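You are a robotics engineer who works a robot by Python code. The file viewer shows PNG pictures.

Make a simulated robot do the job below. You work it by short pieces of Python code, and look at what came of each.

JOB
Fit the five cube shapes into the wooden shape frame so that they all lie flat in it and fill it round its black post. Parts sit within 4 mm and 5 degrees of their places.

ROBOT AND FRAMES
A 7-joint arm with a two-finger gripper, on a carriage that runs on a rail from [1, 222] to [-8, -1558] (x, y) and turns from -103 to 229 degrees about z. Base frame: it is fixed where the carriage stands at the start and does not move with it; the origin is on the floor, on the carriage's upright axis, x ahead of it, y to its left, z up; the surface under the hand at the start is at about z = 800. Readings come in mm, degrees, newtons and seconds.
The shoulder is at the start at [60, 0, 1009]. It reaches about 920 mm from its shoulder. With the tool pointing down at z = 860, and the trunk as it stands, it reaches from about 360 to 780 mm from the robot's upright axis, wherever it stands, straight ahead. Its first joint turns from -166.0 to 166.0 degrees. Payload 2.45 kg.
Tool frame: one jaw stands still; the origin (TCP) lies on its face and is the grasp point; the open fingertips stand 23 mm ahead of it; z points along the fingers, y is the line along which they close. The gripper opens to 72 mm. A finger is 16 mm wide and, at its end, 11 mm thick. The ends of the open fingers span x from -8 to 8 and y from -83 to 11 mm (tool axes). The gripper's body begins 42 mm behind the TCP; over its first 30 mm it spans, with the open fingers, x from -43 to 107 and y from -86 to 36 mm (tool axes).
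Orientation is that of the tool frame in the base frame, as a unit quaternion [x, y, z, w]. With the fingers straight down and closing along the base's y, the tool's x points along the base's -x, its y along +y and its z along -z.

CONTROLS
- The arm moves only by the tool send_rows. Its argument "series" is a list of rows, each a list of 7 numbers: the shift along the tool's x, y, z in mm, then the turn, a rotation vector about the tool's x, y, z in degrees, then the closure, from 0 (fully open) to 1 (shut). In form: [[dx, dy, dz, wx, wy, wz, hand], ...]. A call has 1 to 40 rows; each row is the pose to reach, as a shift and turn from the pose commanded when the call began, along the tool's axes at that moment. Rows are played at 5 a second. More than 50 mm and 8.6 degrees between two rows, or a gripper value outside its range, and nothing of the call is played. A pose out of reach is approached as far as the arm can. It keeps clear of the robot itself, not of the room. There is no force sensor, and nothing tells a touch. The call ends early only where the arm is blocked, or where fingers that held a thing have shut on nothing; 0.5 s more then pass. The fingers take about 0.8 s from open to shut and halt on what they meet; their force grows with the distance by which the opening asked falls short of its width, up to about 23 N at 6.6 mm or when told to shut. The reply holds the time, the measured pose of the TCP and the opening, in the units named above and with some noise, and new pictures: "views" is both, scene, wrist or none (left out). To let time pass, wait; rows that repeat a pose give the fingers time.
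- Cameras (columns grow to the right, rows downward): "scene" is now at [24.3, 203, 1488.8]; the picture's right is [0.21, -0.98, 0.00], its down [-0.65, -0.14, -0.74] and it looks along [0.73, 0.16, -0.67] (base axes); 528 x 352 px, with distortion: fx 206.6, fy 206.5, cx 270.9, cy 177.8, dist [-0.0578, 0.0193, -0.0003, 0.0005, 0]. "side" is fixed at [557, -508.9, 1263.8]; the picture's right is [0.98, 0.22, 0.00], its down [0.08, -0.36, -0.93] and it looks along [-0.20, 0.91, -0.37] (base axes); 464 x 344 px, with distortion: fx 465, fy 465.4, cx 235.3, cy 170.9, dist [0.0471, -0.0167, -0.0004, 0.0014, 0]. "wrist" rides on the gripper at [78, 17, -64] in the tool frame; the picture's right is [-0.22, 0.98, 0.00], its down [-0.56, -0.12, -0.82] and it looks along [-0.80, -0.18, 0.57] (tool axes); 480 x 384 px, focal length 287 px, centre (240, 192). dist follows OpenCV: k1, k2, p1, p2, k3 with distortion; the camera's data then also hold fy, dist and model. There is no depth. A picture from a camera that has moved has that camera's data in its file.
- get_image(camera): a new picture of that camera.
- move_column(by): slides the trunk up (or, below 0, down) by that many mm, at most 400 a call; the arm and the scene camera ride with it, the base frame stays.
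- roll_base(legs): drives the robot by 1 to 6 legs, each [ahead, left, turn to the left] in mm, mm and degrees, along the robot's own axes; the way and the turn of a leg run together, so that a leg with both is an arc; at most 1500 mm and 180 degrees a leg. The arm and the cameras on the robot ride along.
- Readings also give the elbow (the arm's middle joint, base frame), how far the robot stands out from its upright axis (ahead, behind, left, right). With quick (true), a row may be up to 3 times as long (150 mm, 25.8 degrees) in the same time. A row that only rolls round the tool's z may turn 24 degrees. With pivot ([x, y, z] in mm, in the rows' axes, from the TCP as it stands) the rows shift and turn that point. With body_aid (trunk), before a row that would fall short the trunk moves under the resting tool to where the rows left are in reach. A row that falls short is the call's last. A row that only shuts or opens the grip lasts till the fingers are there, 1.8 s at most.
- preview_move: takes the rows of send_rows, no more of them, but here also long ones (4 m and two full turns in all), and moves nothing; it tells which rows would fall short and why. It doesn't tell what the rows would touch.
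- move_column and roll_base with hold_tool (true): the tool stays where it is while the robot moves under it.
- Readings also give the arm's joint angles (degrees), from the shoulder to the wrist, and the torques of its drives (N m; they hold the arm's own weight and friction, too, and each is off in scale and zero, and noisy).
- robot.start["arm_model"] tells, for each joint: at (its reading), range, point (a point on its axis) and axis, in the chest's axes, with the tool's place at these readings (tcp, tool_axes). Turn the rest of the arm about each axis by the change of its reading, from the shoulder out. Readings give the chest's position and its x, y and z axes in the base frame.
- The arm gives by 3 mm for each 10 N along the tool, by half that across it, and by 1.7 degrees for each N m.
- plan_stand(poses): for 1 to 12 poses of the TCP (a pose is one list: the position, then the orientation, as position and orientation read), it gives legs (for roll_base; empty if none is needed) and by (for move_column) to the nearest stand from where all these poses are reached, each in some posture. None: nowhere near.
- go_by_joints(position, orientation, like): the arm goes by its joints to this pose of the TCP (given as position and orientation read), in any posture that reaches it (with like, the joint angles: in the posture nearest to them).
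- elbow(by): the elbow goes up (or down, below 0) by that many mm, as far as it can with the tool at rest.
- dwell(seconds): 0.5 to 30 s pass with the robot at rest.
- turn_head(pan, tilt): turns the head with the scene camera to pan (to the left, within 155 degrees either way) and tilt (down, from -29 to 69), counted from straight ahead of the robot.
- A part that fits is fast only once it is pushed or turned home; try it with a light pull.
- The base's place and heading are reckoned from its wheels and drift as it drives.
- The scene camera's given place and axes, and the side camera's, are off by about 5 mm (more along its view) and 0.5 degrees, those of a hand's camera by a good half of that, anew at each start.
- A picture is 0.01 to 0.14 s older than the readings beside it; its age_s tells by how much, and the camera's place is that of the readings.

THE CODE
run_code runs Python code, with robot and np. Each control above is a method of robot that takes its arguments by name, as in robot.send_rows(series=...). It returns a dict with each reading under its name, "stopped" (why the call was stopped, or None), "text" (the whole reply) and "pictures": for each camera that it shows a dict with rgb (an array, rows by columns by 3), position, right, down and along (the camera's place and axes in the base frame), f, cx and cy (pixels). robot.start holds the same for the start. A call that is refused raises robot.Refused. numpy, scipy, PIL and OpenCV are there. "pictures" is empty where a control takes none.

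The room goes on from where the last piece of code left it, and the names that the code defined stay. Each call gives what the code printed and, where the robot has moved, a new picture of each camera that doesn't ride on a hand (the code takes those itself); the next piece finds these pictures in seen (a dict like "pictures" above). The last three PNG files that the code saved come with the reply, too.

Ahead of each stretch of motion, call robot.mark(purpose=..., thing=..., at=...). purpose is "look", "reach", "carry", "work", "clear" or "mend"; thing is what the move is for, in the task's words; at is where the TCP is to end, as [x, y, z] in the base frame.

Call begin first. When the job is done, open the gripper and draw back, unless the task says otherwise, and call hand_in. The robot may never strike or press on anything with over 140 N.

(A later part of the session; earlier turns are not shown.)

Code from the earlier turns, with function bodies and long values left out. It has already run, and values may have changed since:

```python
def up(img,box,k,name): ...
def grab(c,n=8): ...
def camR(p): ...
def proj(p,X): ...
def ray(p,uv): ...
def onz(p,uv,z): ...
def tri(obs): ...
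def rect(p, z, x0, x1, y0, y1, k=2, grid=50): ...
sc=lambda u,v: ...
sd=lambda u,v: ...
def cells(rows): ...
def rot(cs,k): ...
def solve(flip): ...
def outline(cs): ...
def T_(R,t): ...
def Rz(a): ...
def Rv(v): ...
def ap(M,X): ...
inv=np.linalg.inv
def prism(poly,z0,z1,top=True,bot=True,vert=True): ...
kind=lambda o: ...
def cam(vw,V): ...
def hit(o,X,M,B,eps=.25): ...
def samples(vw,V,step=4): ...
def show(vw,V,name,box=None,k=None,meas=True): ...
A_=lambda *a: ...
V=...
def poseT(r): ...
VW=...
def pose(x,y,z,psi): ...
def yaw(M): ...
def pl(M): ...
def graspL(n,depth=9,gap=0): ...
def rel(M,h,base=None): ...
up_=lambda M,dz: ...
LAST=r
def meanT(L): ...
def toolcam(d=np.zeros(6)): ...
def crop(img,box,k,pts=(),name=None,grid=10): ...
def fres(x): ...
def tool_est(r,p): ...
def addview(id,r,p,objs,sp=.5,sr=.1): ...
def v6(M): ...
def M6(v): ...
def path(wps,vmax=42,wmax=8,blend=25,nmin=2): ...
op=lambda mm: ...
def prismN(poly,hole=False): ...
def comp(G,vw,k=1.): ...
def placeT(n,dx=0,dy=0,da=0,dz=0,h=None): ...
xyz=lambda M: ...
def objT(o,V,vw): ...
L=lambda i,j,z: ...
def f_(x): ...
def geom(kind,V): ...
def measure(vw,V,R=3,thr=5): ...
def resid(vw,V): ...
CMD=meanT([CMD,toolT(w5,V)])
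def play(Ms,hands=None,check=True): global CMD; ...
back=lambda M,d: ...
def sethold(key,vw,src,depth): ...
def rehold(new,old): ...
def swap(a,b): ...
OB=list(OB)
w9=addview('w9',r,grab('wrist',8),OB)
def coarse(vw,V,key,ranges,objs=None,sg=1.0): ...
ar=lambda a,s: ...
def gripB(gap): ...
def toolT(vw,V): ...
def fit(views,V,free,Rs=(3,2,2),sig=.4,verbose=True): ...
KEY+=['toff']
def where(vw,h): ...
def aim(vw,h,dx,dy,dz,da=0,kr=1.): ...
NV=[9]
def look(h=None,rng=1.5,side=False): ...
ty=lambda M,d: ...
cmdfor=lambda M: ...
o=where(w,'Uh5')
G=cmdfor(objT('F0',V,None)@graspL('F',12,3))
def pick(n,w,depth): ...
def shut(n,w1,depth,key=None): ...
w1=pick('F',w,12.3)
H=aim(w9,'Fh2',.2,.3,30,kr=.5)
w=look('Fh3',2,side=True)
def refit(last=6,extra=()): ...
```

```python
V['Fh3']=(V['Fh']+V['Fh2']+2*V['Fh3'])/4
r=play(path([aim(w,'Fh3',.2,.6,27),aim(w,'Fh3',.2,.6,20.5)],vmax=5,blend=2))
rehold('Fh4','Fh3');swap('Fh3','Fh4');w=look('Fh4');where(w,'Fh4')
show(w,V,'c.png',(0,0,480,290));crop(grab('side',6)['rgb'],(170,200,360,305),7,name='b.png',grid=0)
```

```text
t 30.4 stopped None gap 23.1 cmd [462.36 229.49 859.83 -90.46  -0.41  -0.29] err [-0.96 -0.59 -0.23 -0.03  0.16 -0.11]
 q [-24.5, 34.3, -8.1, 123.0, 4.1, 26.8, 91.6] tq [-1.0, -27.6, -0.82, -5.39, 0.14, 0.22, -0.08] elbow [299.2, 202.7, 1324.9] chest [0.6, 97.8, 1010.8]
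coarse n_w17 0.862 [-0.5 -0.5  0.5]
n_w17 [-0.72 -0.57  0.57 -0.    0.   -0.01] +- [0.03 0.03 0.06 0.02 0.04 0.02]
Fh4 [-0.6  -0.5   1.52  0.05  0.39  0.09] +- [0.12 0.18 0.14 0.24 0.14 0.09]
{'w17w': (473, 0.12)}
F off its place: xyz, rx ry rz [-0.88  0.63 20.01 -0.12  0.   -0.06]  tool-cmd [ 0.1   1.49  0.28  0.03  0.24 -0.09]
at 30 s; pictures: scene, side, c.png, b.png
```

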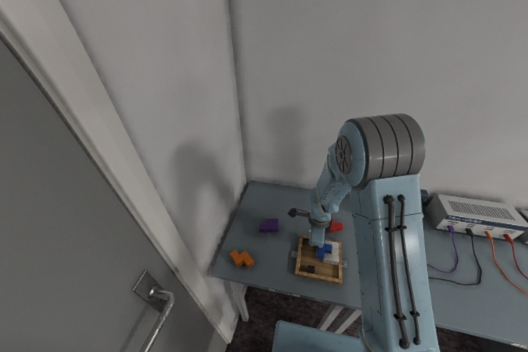

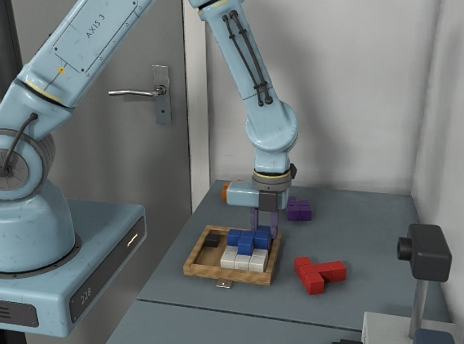

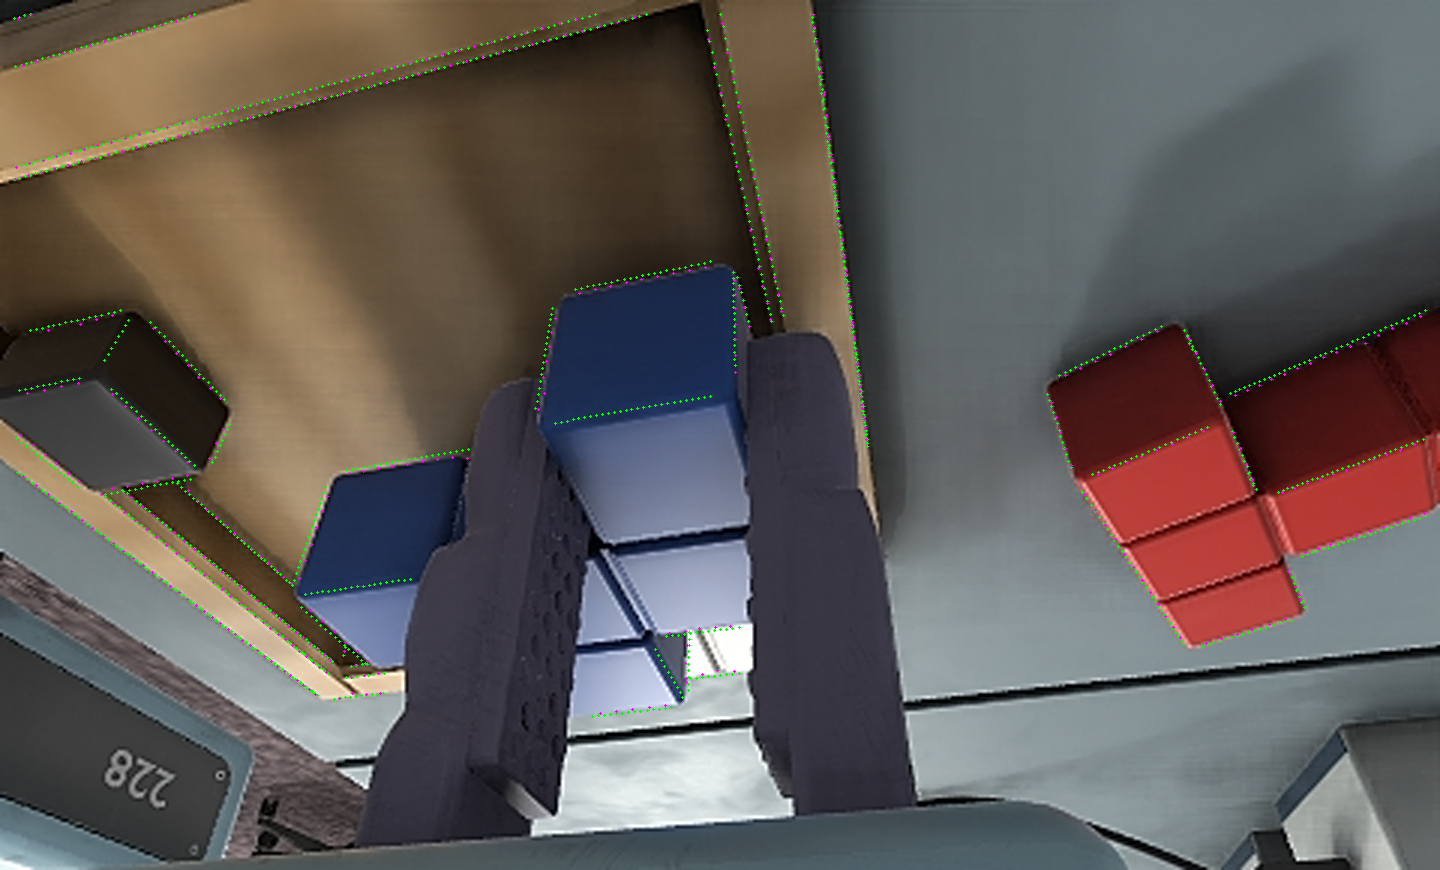

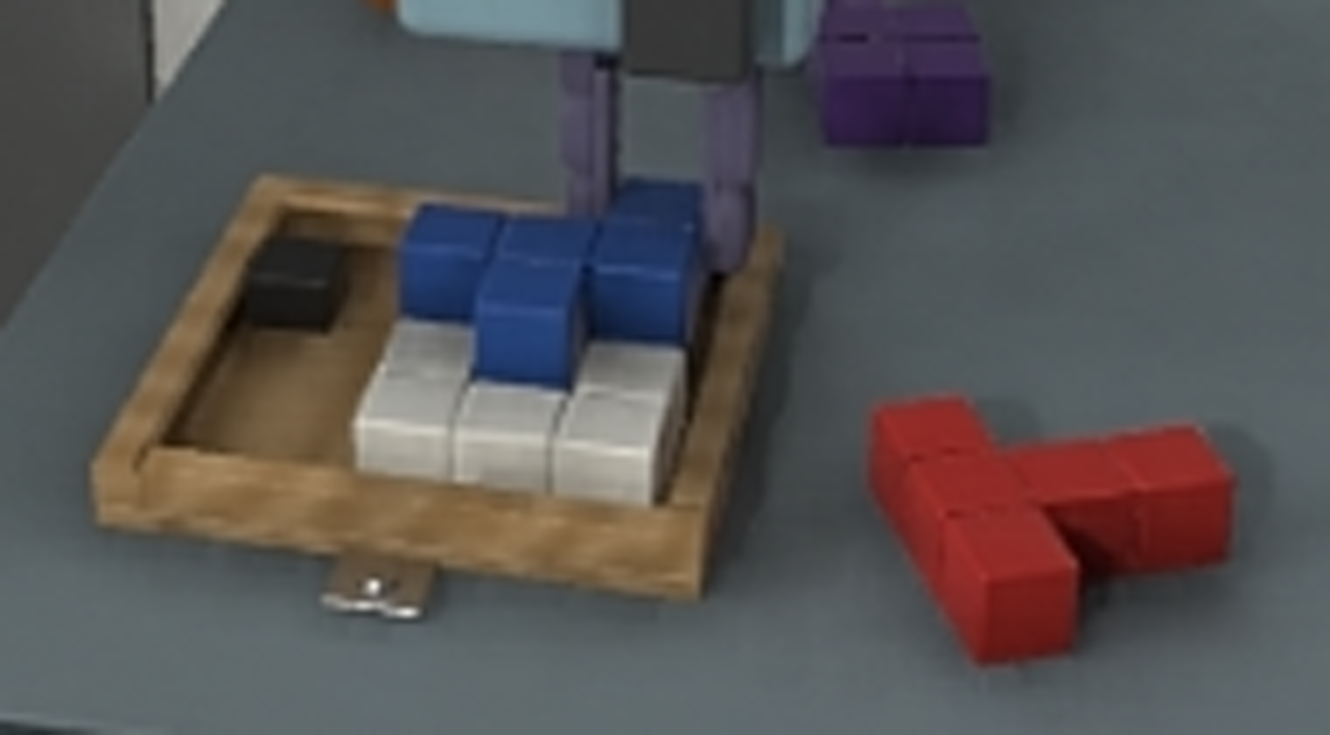

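```python
r=play(path([aim(w,'Fh4',0,.2,13),aim(w,'Fh4',.1,-.1,6),aim(w,'Fh4',1.0,-1.3,.9)],vmax=6,blend=3))
rehold('Fh5','Fh4');swap('Fh4','Fh5');w=look('Fh5');where(w,'Fh5')
show(w,V,'c.png',(0,0,480,290))
```

```text
t 31.8 stopped None gap 23.5 cmd [464.21 227.52 840.77 -90.4   -0.28  -0.3 ] err [-0.71 -0.02  1.13 -0.09  0.2   0.05]
 q [-23.5, 36.8, -7.3, 122.7, 5.4, 24.3, 91.4] tq [0.61, -25.74, -0.59, -5.75, 0.26, -0.65, -0.12] elbow [311.1, 201.7, 1314.9] chest [0.2, 97.7, 1010.9]
coarse n_w18 0.86 [ 0.  -0.5  0.5]
n_w18 [ 0.   -0.22  0.43 -0.02 -0.02 -0.01] +- [0.02 0.02 0.05 0.02 0.03 0.02]
Fh5 [-0.08  0.17  2.03  0.61  0.08  0.35] +- [0.2  0.27 0.22 0.28 0.16 0.11]
{'w18w': (466, 0.12)}
F off its place: xyz, rx ry rz [ 1.54 -0.46  2.89  0.44 -0.18  0.16]  tool-cmd [ 0.23  1.68  1.64 -0.07  0.11  0.03]
at 32 s; pictures: scene, side, c.png
```

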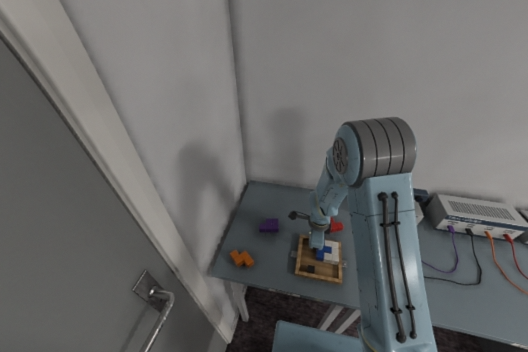

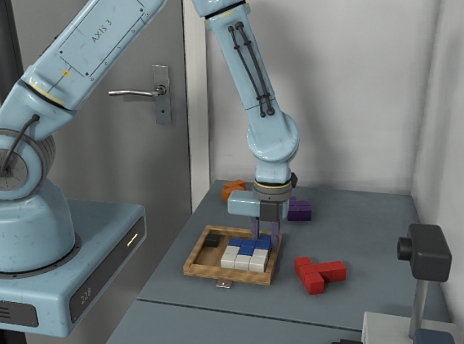

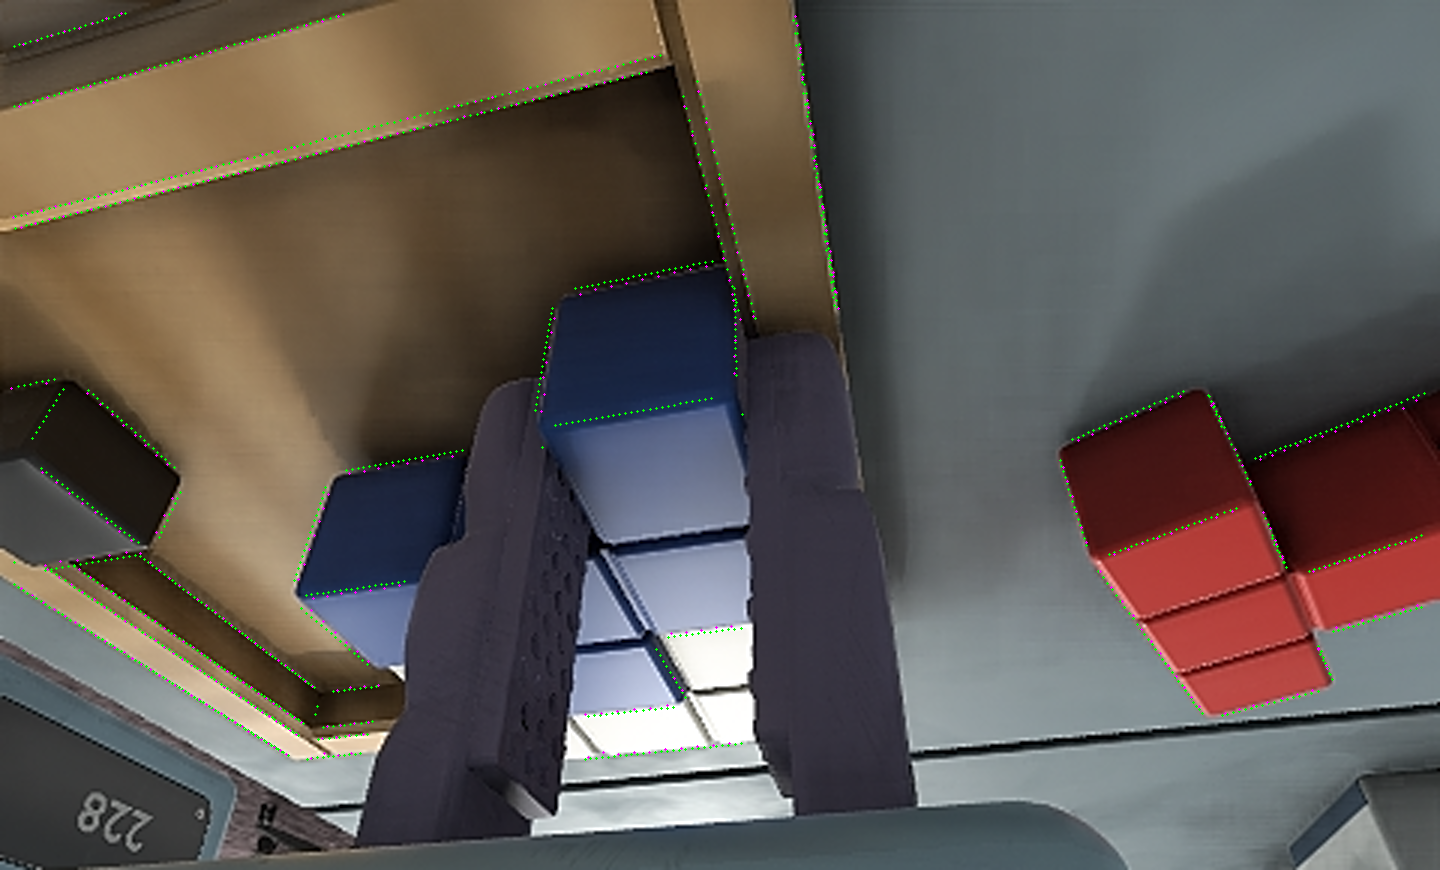

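```python
robot.mark(purpose='clear',thing='blue F cube shape',at=xyz(CMD))
r=play([up_(CMD,1.)],op(37))
V['Ff']=A_(.5,-1,0);swap('Fh5','Ff');w=look('Ff')
G=cmdfor(objT('P0',V,None)@graspL('P',10,3))
robot.mark(purpose='reach',thing='purple P cube shape',at=xyz(G))
Ms=path([up_(ty(CMD,1.8),2),up_(ty(CMD,2.5),55),up_(G,58),up_(G,30)],vmax=36,blend=[(1,2),(25,40),(50,25)])
r=play(Ms,list(op(37)+np.clip((np.arange(len(Ms))-2)/3,0,1)*(op(62)-op(37))))
w=look('P0',2.5,side=True)
fit(VW[-3:],V,['Ff','Uf'],Rs=(2,1.5))
show(w,V,'c.png',(0,0,480,290));show(VW[-1],V,'b.png',(170,200,360,305))
```

```text
t 32.6 stopped None gap 37.4 cmd [464.21 227.52 841.77 -90.4   -0.28  -0.3 ] err [-0.41 -0.92  0.23 -0.09  0.2   0.05]
 q [-23.4, 36.8, -7.3, 122.6, 5.4, 24.4, 91.3] tq [-0.6, -28.73, -0.6, -4.63, 0.23, 0.05, -0.03] elbow [311.1, 201.7, 1314.9] chest [0.6, 97.8, 1010.7]
coarse n_w19 0.822 [0.  0.5 0. ]
n_w19 [-0.07  0.43  0.03  0.02 -0.02 -0.02] +- [0.02 0.03 0.05 0.02 0.04 0.02]
Ff [ 0.83 -0.76 -0.24] +- [0.06 0.05 0.08]
{'w19w': (443, 0.13)}
t 36.4 stopped None gap 62.3 cmd [506.18 420.63 866.46  12.35   0.     0.  ] err [ 0.82  0.37 -0.06  0.17 -0.02  0.23]
 q [-25.4, 45.8, 15.9, 95.2, -29.8, 48.4, 24.6] tq [-0.45, -34.96, 1.55, -7.14, 0.21, -0.01, -0.04] elbow [342.5, 246.5, 1266.6] chest [0.7, 97.9, 1010.6]
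coarse n_w20 0.697 [ 0.5 -1.   0. ]
n_w20 [ 0.    0.   -0.2  -0.05 -0.03 -0.  ] +- [0.5  0.5  0.1  0.09 0.09 0.1 ]
P0 [495.01 399.43  12.08] +- [0.51 0.51 0.13]
{'w20w': (102, 0.14)}
Ff [ 0.83 -0.76 -0.24] +- [0.05 0.05 0.08]
Uf [ 0.3  -0.79 -0.23] +- [0.12 0.16 0.36]
{'w19w': (442, 0.13), 'w20w': (102, 0.14), 'w20s': (389, 0.2)}
at 36 s; pictures: scene, side, c.png, b.png
```

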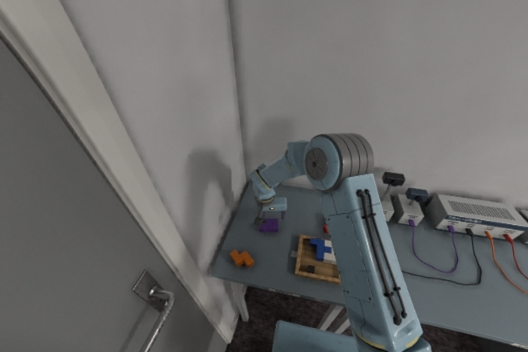

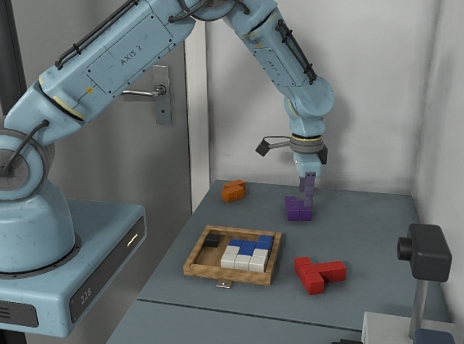

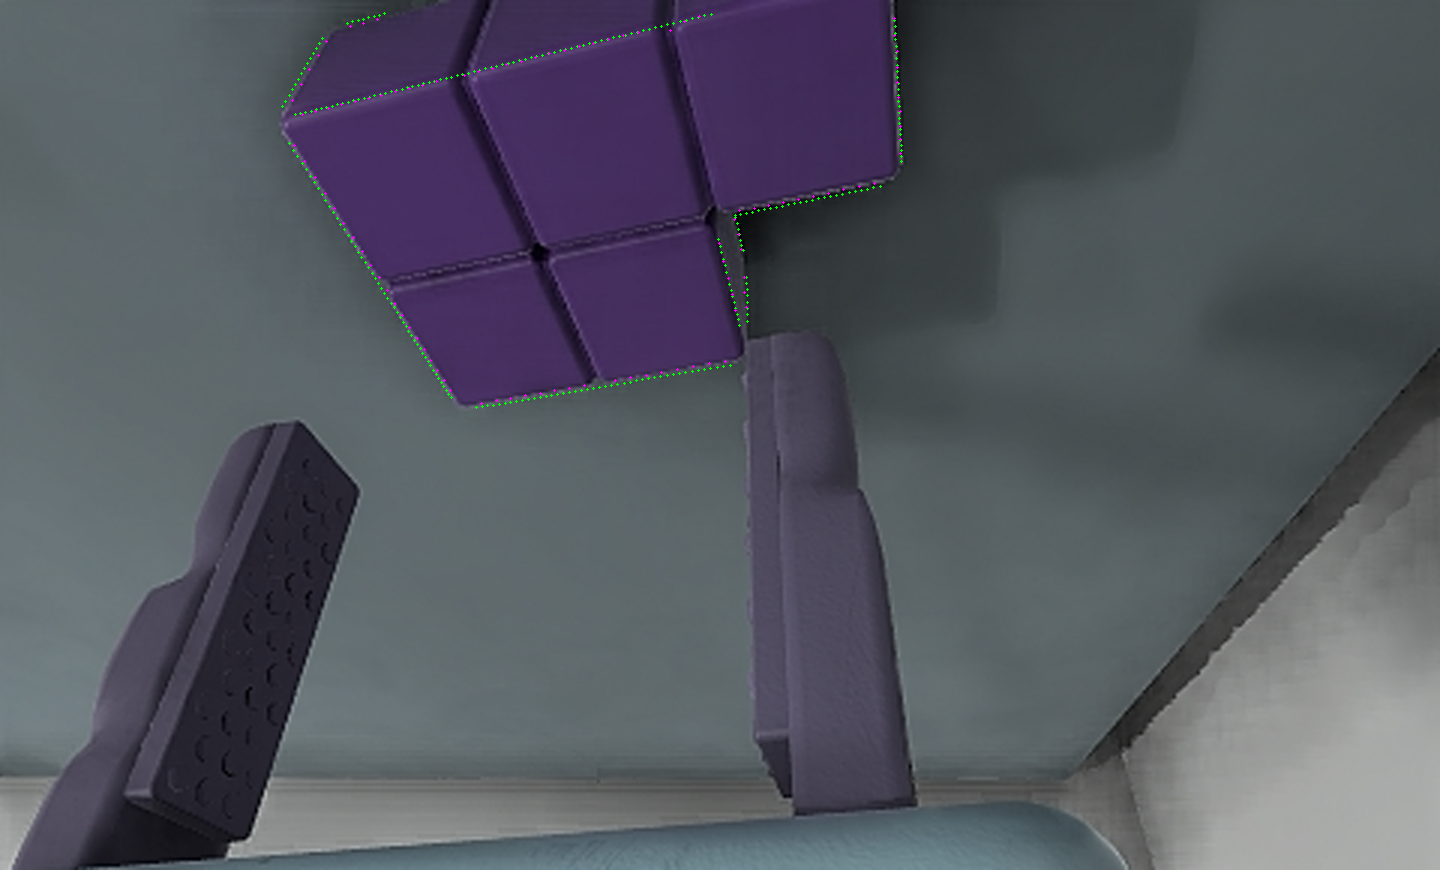

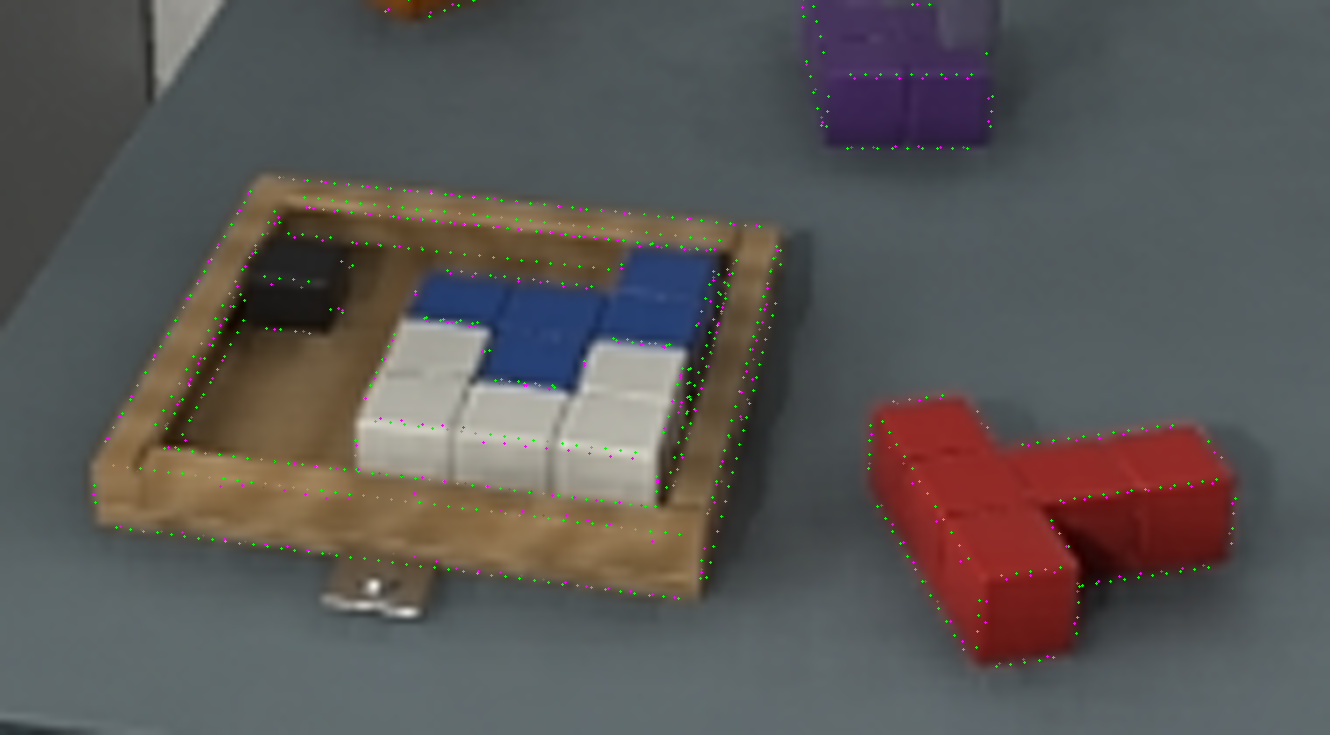

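```python
w1=pick('P',w,10.5)
w=shut('P',w1,10.5)
show(w,V,'c.png',(0,0,480,290))
```

```text
t 38.0 stopped None gap 62.3 cmd [507.29 417.96 836.63  11.98  -0.01  -0.12] err [ 0.71 -1.76 -0.23 -0.05  0.02  0.  ]
 q [-25.7, 48.4, 14.7, 96.0, -29.5, 44.0, 26.7] tq [-0.06, -34.77, 1.88, -6.76, 0.09, 0.17, -0.09] elbow [350.5, 248.7, 1249.7] chest [0.6, 97.8, 1010.6]
coarse n_w21 0.512 [0.5 1.5 0.5]
n_w21 [ 1.14  2.54  0.24  0.    0.01 -0.32] +- [0.06 0.04 0.07 0.08 0.08 0.06]
{'w21w': (143, 0.22)}
grasp in tool [-0.58 -1.17 -0.1 ]
t 39.0 stopped None gap 48.7 cmd [507.29 417.96 836.63  11.98  -0.01  -0.12] err [ 0.51 -1.36 -0.33 -0.05  0.02  0.  ]
 q [-25.8, 48.4, 14.8, 96.0, -29.5, 44.0, 26.7] tq [-0.22, -34.94, 1.56, -6.92, 0.18, 0.1, -0.07] elbow [350.5, 248.7, 1249.7] chest [0.6, 97.8, 1010.6]
before [ 0.41 -1.09  0.13  0.02  0.14 -0.25]
coarse Ph 0.589 [-1.   0.5]
Ph [-0.06 -0.78  0.07 -0.36  0.26 -0.06] +- [0.04 0.05 0.06 0.15 0.13 0.1 ]
{'w22w': (134, 0.15)}
at 39 s; pictures: scene, side, c.png
```

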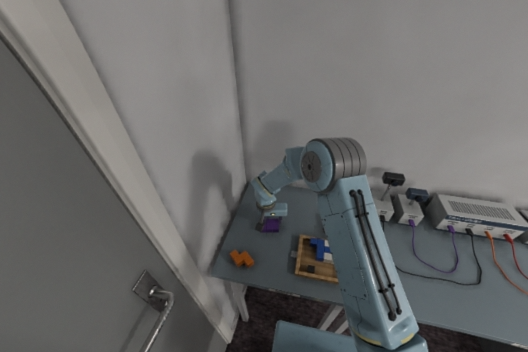

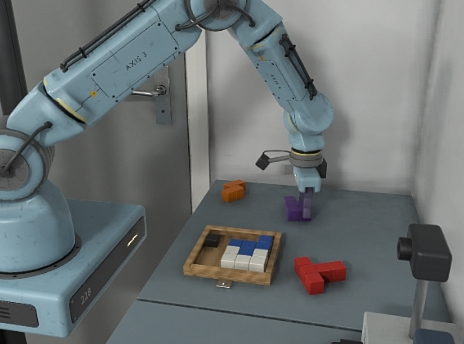

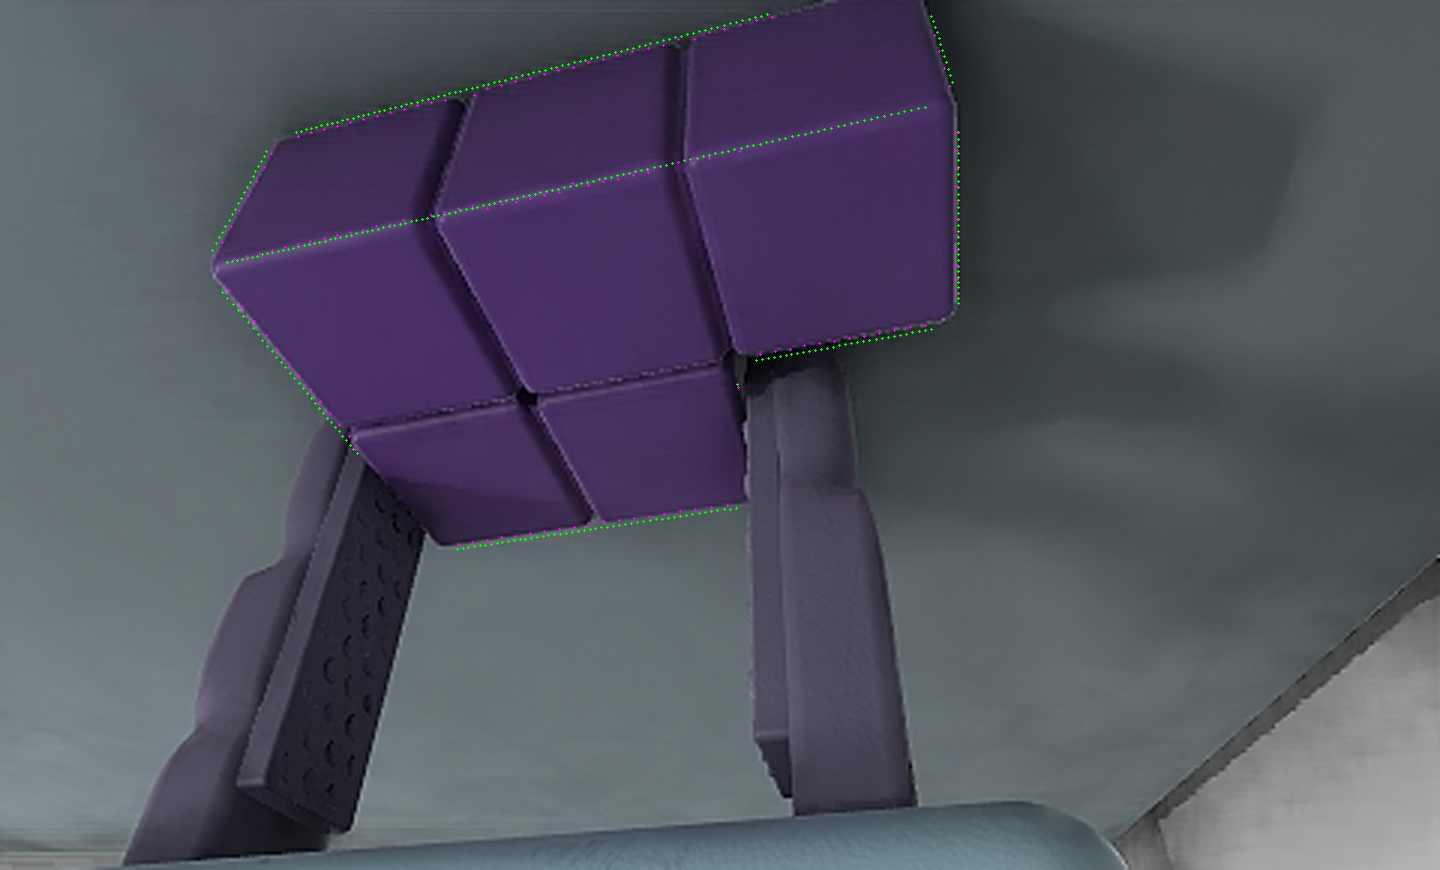

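```python
VW[:]=[v for v in VW if v['id']!='w21']
robot.mark(purpose='carry',thing='purple P cube shape',at=xyz(placeT('P',h='Ph')))
H=cmdfor(placeT('P',-.8,-.2,0,30,'Ph'))
r=play(path([up_(CMD,52),up_(H,22),H],vmax=30,blend=[(25,40),(40,16)]))
rehold('Ph2','Ph');swap('Ph','Ph2');w=look('Ph2',2.5,side=True)
refit(5,['Uf','Ff','Ph2','Ph'])
where(w,'Ph2')
show(w,V,'c.png',(0,0,480,290));show(VW[-1],V,'b.png',(170,200,360,305))
```

```text
t 42.0 stopped None gap 48.7 cmd [376.43 191.7  872.34  -0.21   0.36  -0.26] err [ 0.67  0.3  -0.44  0.1  -0.02 -0.08]
 q [-7.7, 26.0, 10.2, 139.9, -20.8, 17.0, 28.8] tq [-0.73, -22.34, 0.22, -3.88, 0.12, 0.1, -0.08] elbow [270.8, 132.8, 1356.1] chest [0.6, 97.9, 1010.6]
coarse n_w23 0.757 [ 0.  -0.5 -1.5]
n_w23 [-0.   -0.33 -1.14 -0.05 -0.01 -0.04] +- [0.04 0.07 0.05 0.04 0.03 0.02]
Ph2 [-0.17 -0.72  0.21  0.24 -0.03  0.3 ] +- [0.04 0.06 0.06 0.15 0.13 0.1 ]
{'w23w': (451, 0.1)}
cube [24.89  0.36 24.61] +- [0.03 0.01 0.05]
zt [799.92] +- [0.69]
frame [401.02 205.47  -0.32] +- [0.19 0.19 0.05]
fdim [62.95 74.83  6.17 17.94] +- [0.06 0.07 0.05 0.06]
post [-49.99  24.87  11.85  21.99] +- [0.07 0.05 0.04 0.09]
c_wrist [-5.24 -1.3   2.89 -0.06 -0.15 -0.01] +- [0.24 0.49 0.46 0.03 0.04 0.04]
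bev [0.87 2.02] +- [0.04 0.01]
toff [ 1.34  1.25 -1.1 ] +- [0.32 0.29 0.72]
Uf [ 0.15 -0.81  0.05] +- [0.05 0.06 0.07]
Ff [ 0.69 -0.97 -0.3 ] +- [0.06 0.05 0.07]
Ph [-0.02 -0.76  0.1  -0.33  0.29 -0.07] +- [0.3  0.26 0.61 0.16 0.14 0.11]
Ph2 [-0.14 -0.7   0.24  0.27  0.01  0.3 ] +- [0.3  0.26 0.61 0.15 0.14 0.12]
{'w19w': (442, 0.11), 'w20w': (102, 0.14), 'w20s': (396, 0.17), 'w22w': (134, 0.13), 'w23w': (449, 0.09), 'w23s': (323, 0.2)}
P off its place: xyz, rx ry rz [-0.47 -0.51 30.49  0.74 -0.25  0.59]  tool-cmd [-0.97  1.06  1.39  0.18  0.11 -0.  ]
at 42 s; pictures: scene, side, c.png, b.png
```

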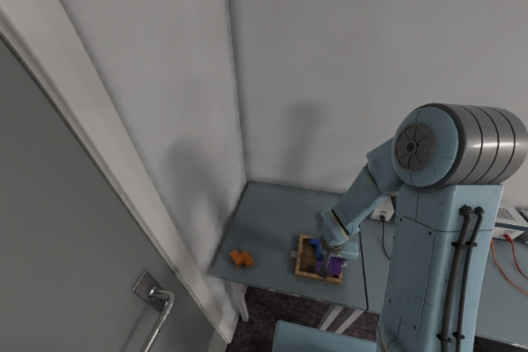

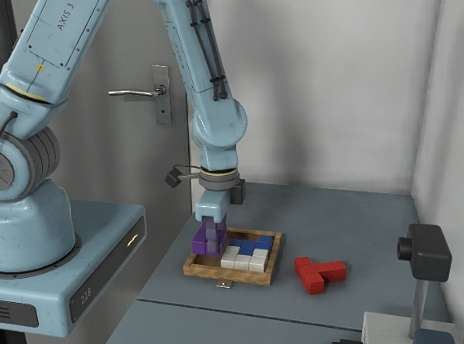

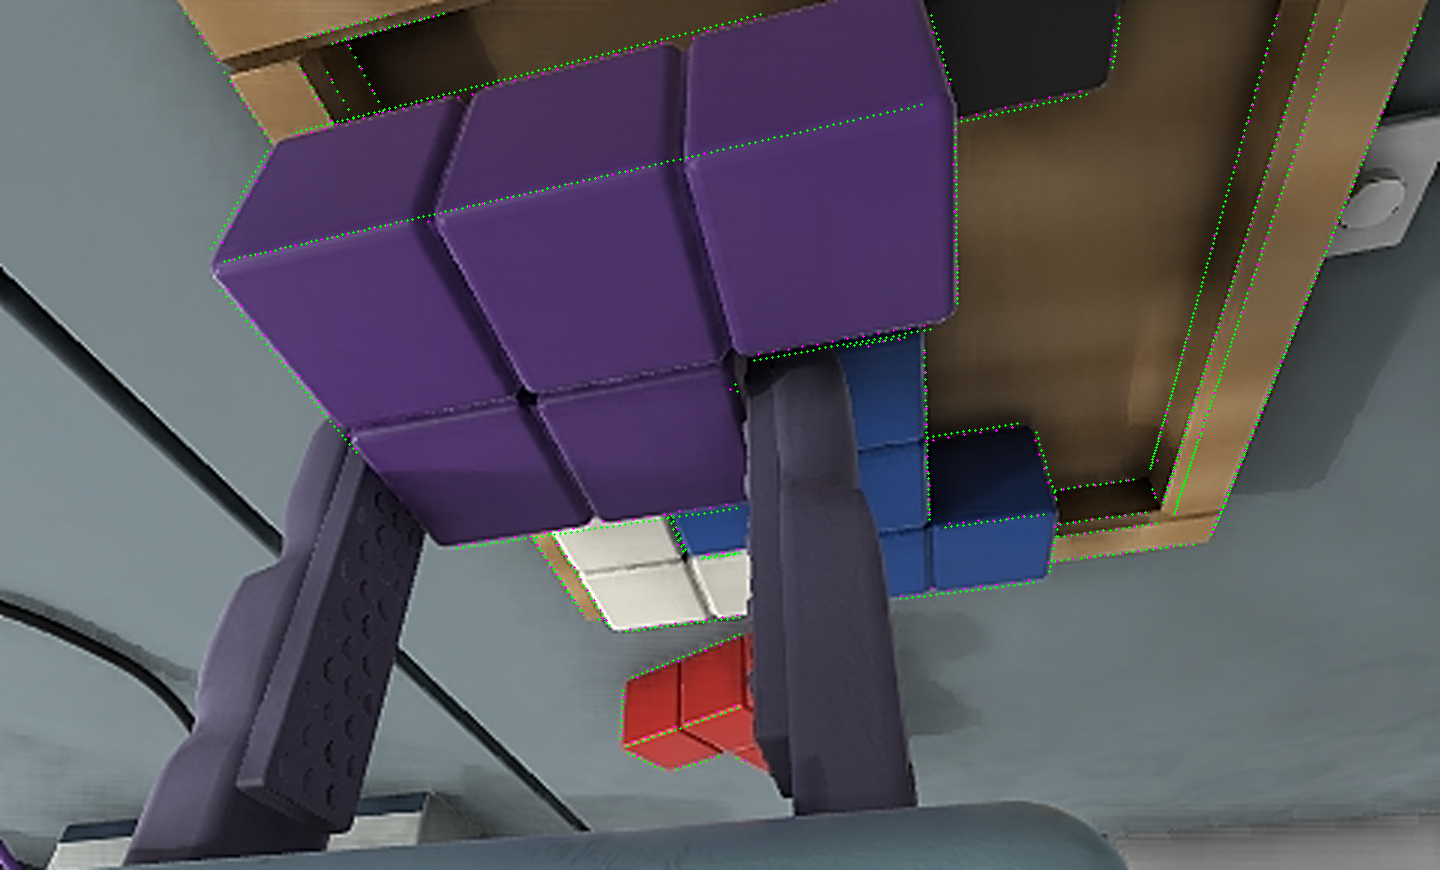

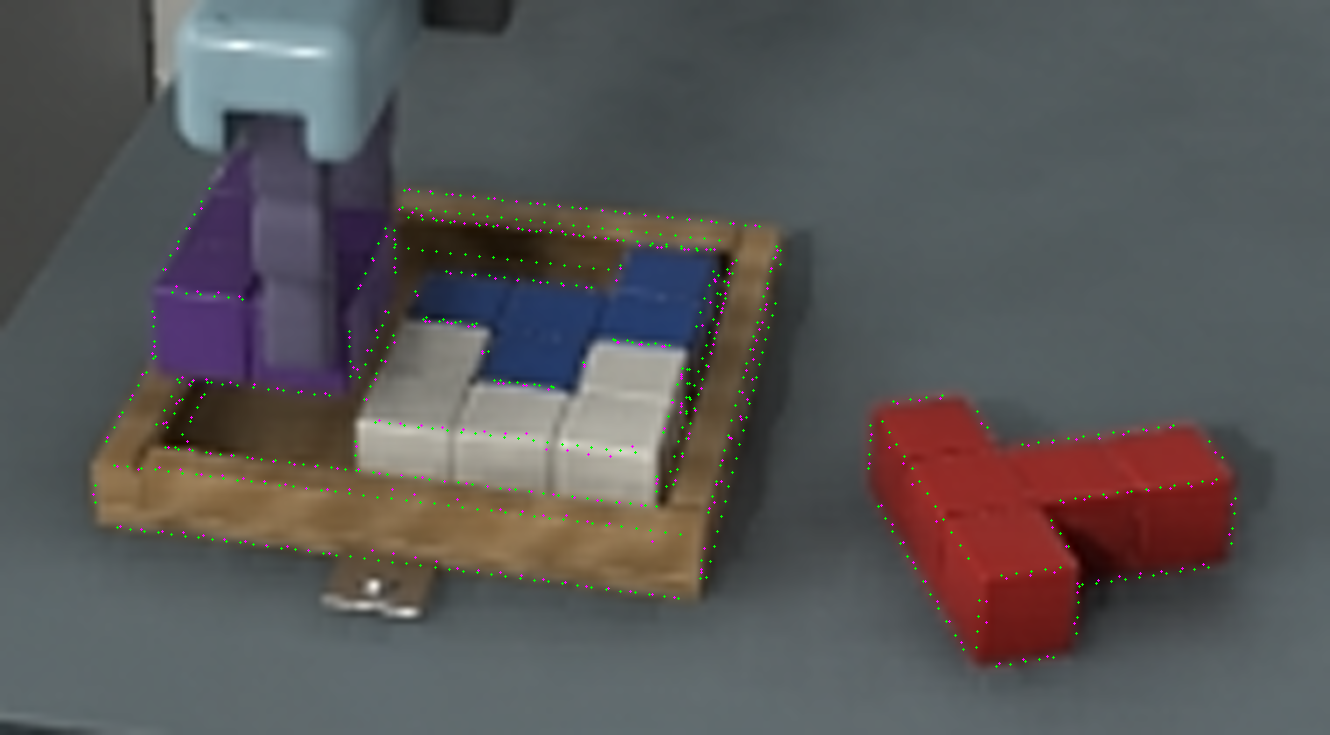

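```python
V['Ph2']=(V['Ph']+V['Ph2'])/2
r=play(path([aim(w,'Ph2',-.8,-.6,27),aim(w,'Ph2',-.6,-.6,14)],vmax=6,blend=2))
rehold('Ph3','Ph2');swap('Ph2','Ph3');w=look('Ph3');where(w,'Ph3')
show(w,V,'c.png',(0,0,480,290))
```

```text
t 43.4 stopped None gap 48.7 cmd [376.44 191.82 855.75  -0.62  -0.08  -0.15] err [ 0.16 -0.52  0.55  0.16 -0.03  0.15]
 q [-10.2, 28.7, 7.5, 139.9, -21.2, 14.2, 31.0] tq [-1.1, -22.28, 0.32, -3.5, 0.17, 0.01, -0.07] elbow [282.2, 141.6, 1348.2] chest [0.5, 97.8, 1010.6]
coarse n_w24 0.742 [-0.5  0.  -0.5]
n_w24 [-0.7   0.2  -0.16 -0.06  0.1   0.01] +- [0.02 0.05 0.04 0.03 0.03 0.02]
Ph3 [-0.21 -0.63  0.3   0.05  0.11  0.14] +- [0.04 0.05 0.06 0.15 0.13 0.1 ]
{'w24w': (518, 0.1)}
P off its place: xyz, rx ry rz [-0.55 -0.59 14.07 -0.03  0.19 -0.01]  tool-cmd [-0.63  1.04  1.24  0.15 -0.    0.23]
at 43 s; pictures: scene, side, c.png
```

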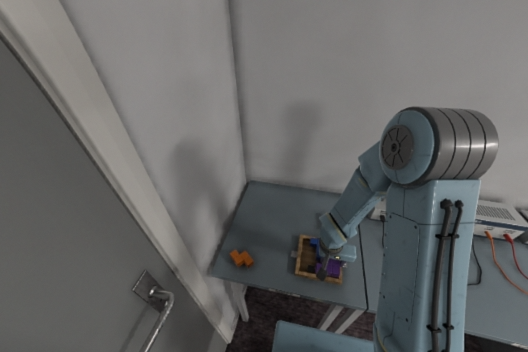

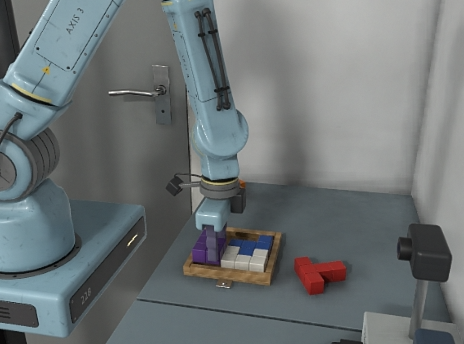

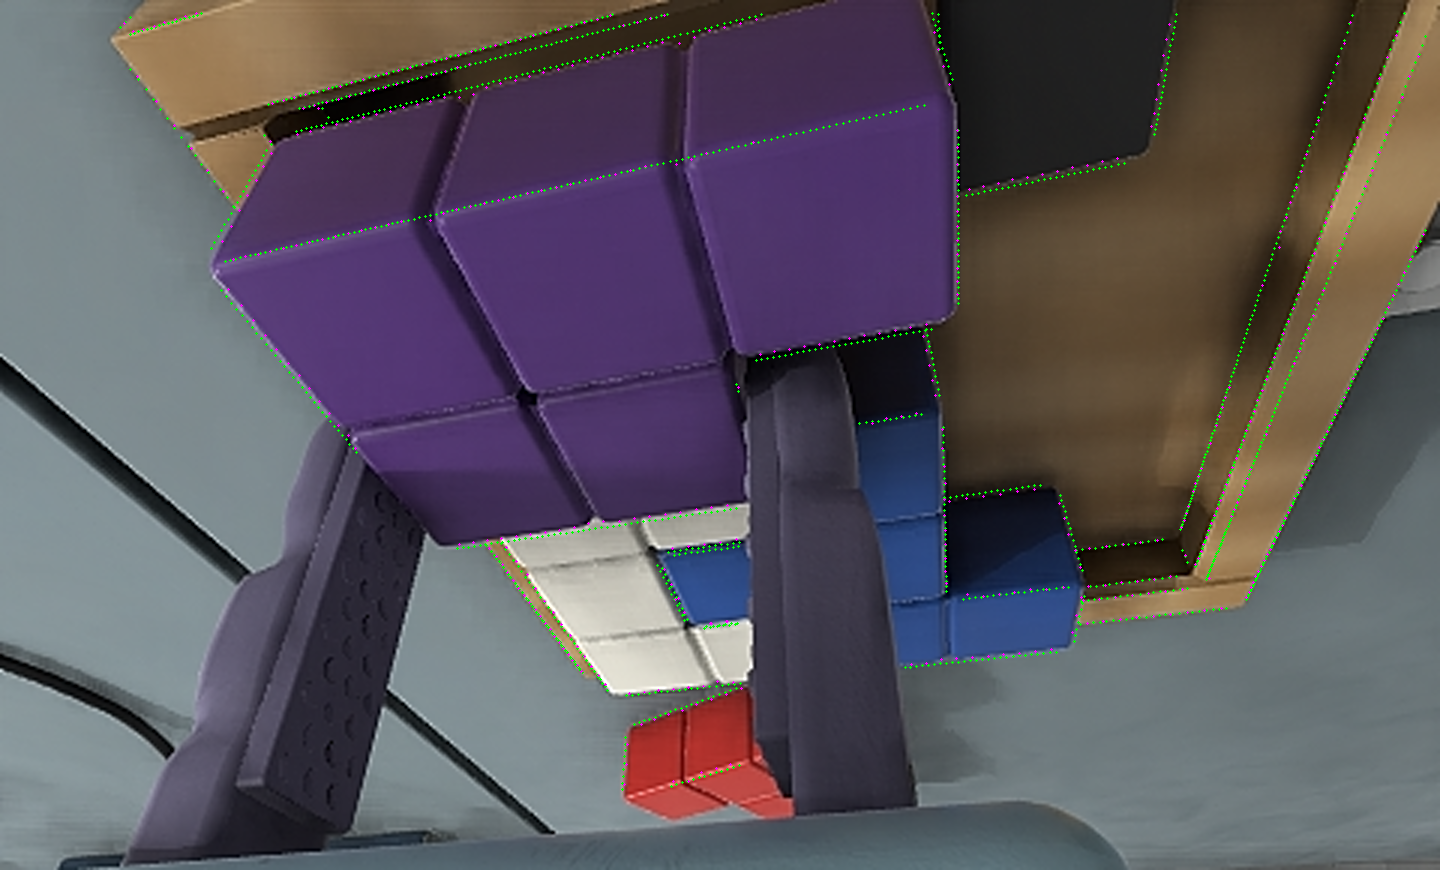

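```python
r=play(path([aim(w,'Ph3',-.45,-.5,7),aim(w,'Ph3',-1.0,-.6,.4)],vmax=6,blend=3))
rehold('Ph4','Ph3');swap('Ph3','Ph4');w=look('Ph4');o=where(w,'Ph4')
show(w,V,'c.png',(0,0,480,290))
# left wall: corner line of the two walls, and table edges
q=cam(VW[0],V);qs=cam(VW[1],V)
print('table left edge',onz(q,[[130+282/5,140+640/5],[130+497/5,140+192/5]],800).round())
w20=[v for v in VW if v['id']=='w20'][0]
print('w20 table edge',onz(cam(w20,V),[[1070/3,778/3],[1439/3,350/3]],800).round(),'corner dir',cam(w20,V)['position'].round(),ray(cam(w20,V),[[1150/3,850/3]]).round(3))
def hl(qq,uv):
    d=ray(qq,[uv])[0][:2];return qq['position'][:2],d/np.linalg.norm(d)
Ls=[hl(cam(w20,V),(1150/3,850/3)),hl(qs,(160+1290/5,100+200/5)),hl(q,(130+440/5,140+30/5))]
A=sum(np.eye(2)-np.outer(d,d) for p_,d in Ls);b=sum((np.eye(2)-np.outer(d,d))@p_ for p_,d in Ls);print('wall corner',np.linalg.solve(A,b).round())
G=cmdfor(objT('S0',V,None)@graspL('S',10,4));print(v6(G).round(1),ap(G,[[20,-86,-42],[-20,-86,-42],[107,17,-60],[-43,-20,-60]]).round())
```

```text
t 44.8 stopped None gap 48.7 cmd [375.86 191.79 842.14  -0.61  -0.05  -0.34] err [ 0.94 -0.39 -0.34  0.15  0.05  0.22]
 q [-11.9, 30.9, 5.4, 140.4, -21.0, 10.5, 32.7] tq [-0.21, -22.63, 0.75, -1.23, 0.29, 0.7, -0.1] elbow [297.2, 152.4, 1336.4] chest [0.7, 97.8, 1010.6]
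coarse n_w25 0.728 [-0.5 -0.5 -0.5]
n_w25 [-0.16 -0.45 -0.86  0.03  0.1  -0.02] +- [0.02 0.04 0.03 0.03 0.02 0.02]
Ph4 [-0.24 -0.69  0.42 -0.06 -0.05 -0.02] +- [0.11 0.11 0.11 0.27 0.14 0.22]
{'w25w': (594, 0.13)}
P off its place: xyz, rx ry rz [-1.   -0.82  0.46 -0.13 -0.12 -0.13]  tool-cmd [-0.59  0.9   1.16  0.18 -0.02  0.26]
table left edge [[272. 544. 800.]
 [735. 558. 800.]]
w20 table edge [[748. 553. 800.]
 [536. 554. 800.]] corner dir [427. 418. 930.] [[ 0.863  0.426 -0.272]]
wall corner [753. 587.]
[320.9 464.  836.4 142.    0.    0. ] [[390. 520. 878.]
 [358. 544. 878.]
 [395. 385. 896.]
 [299. 506. 896.]]
at 45 s; pictures: scene, side, c.png
```

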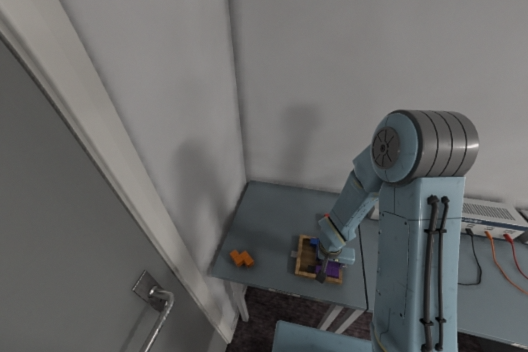

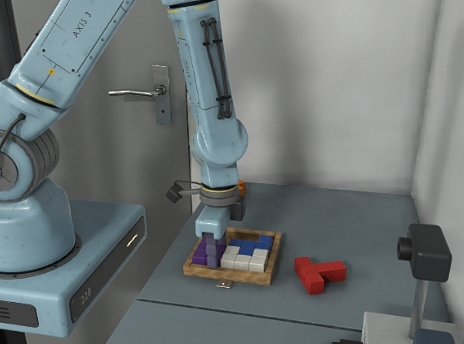

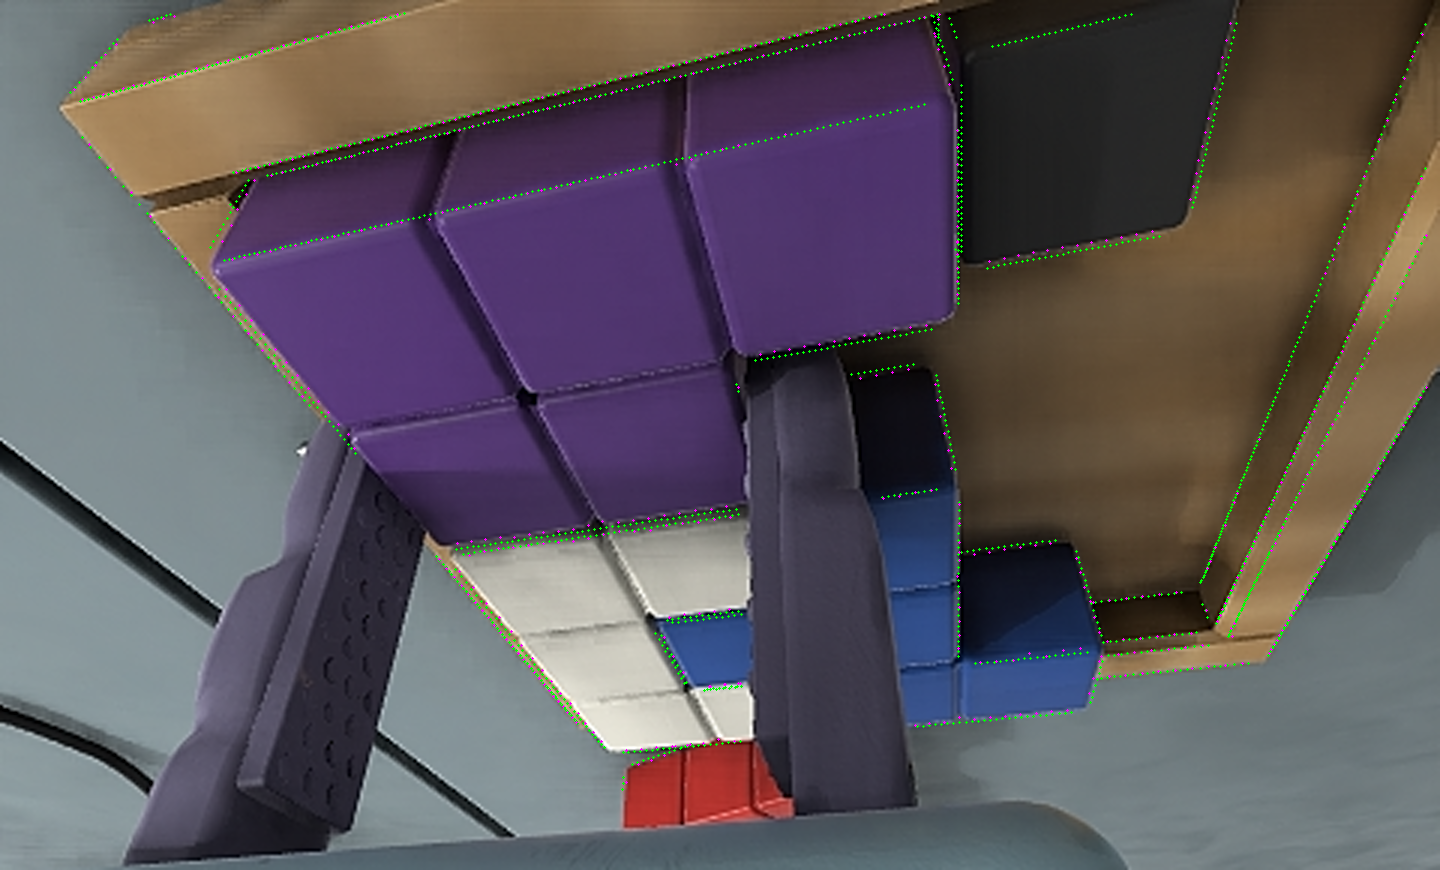

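```python
robot.mark(purpose='clear',thing='purple P cube shape',at=xyz(CMD))
r=play([CMD],op(63))
V['Pf']=A_(o[0],o[1],o[5]);swap('Ph4','Pf');w=look('Pf')
G=cmdfor(objT('S0',V,None)@graspL('S',10,4.5))
robot.mark(purpose='reach',thing='orange S cube shape',at=xyz(G))
r=play(path([up_(ty(CMD,1.8),2),up_(ty(CMD,2.5),55),up_(G,58),up_(G,32)],vmax=36,wmax=8.4,blend=[(1,2),(25,30),(50,25)]))
NV[0]+=1;w=addview('w%d'%NV[0],LAST,grab('wrist',8),OB)
coarse(w,V,'S0',[ar(5,1),ar(5,1),ar(4,1)],objs=['S0']);fit([w],V,['S0','n_'+w['id']],Rs=(3,2,1.5))
show(w,V,'c.png',(0,0,480,290))
```

```text
t 45.4 stopped None gap 62.6 cmd [375.86 191.79 842.14  -0.61  -0.05  -0.34] err [-0.46 -0.29 -0.04  0.15  0.05  0.11]
 q [-12.0, 30.9, 5.4, 140.5, -21.0, 10.3, 32.7] tq [-0.86, -22.45, 0.09, -3.39, 0.25, 0.29, -0.06] elbow [297.2, 152.4, 1336.4] chest [0.6, 97.9, 1010.5]
coarse n_w26 0.724 [-0.5 -0.5  0. ]
n_w26 [-0.48 -0.2   0.16  0.01  0.02 -0.07] +- [0.01 0.04 0.02 0.03 0.02 0.02]
Pf [-1.01 -0.87 -0.12] +- [0.04 0.04 0.08]
{'w26w': (618, 0.15)}
t 50.1 stopped None gap 62.6 cmd [320.56 463.65 868.43 142.02   0.     0.  ] err [-1.06  0.85 -0.03 -0.08 -0.11  0.04]
 q [-22.9, 43.2, 43.2, 117.3, -59.9, 45.4, -55.6] tq [-0.08, -28.84, 4.04, -5.32, 0.17, -0.27, -0.04] elbow [322.7, 238.1, 1284.5] chest [0.5, 97.7, 1010.8]
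coarse S0 0.778 [ 0.  0. -1.]
S0 [340.43 466.97  51.24] +- [0.51 0.51 0.12]
n_w27 [-0.   -0.    0.46 -0.07  0.03  0.  ] +- [0.5  0.5  0.11 0.08 0.09 0.1 ]
{'w27w': (92, 0.11)}
at 50 s; pictures: scene, side, c.png
```

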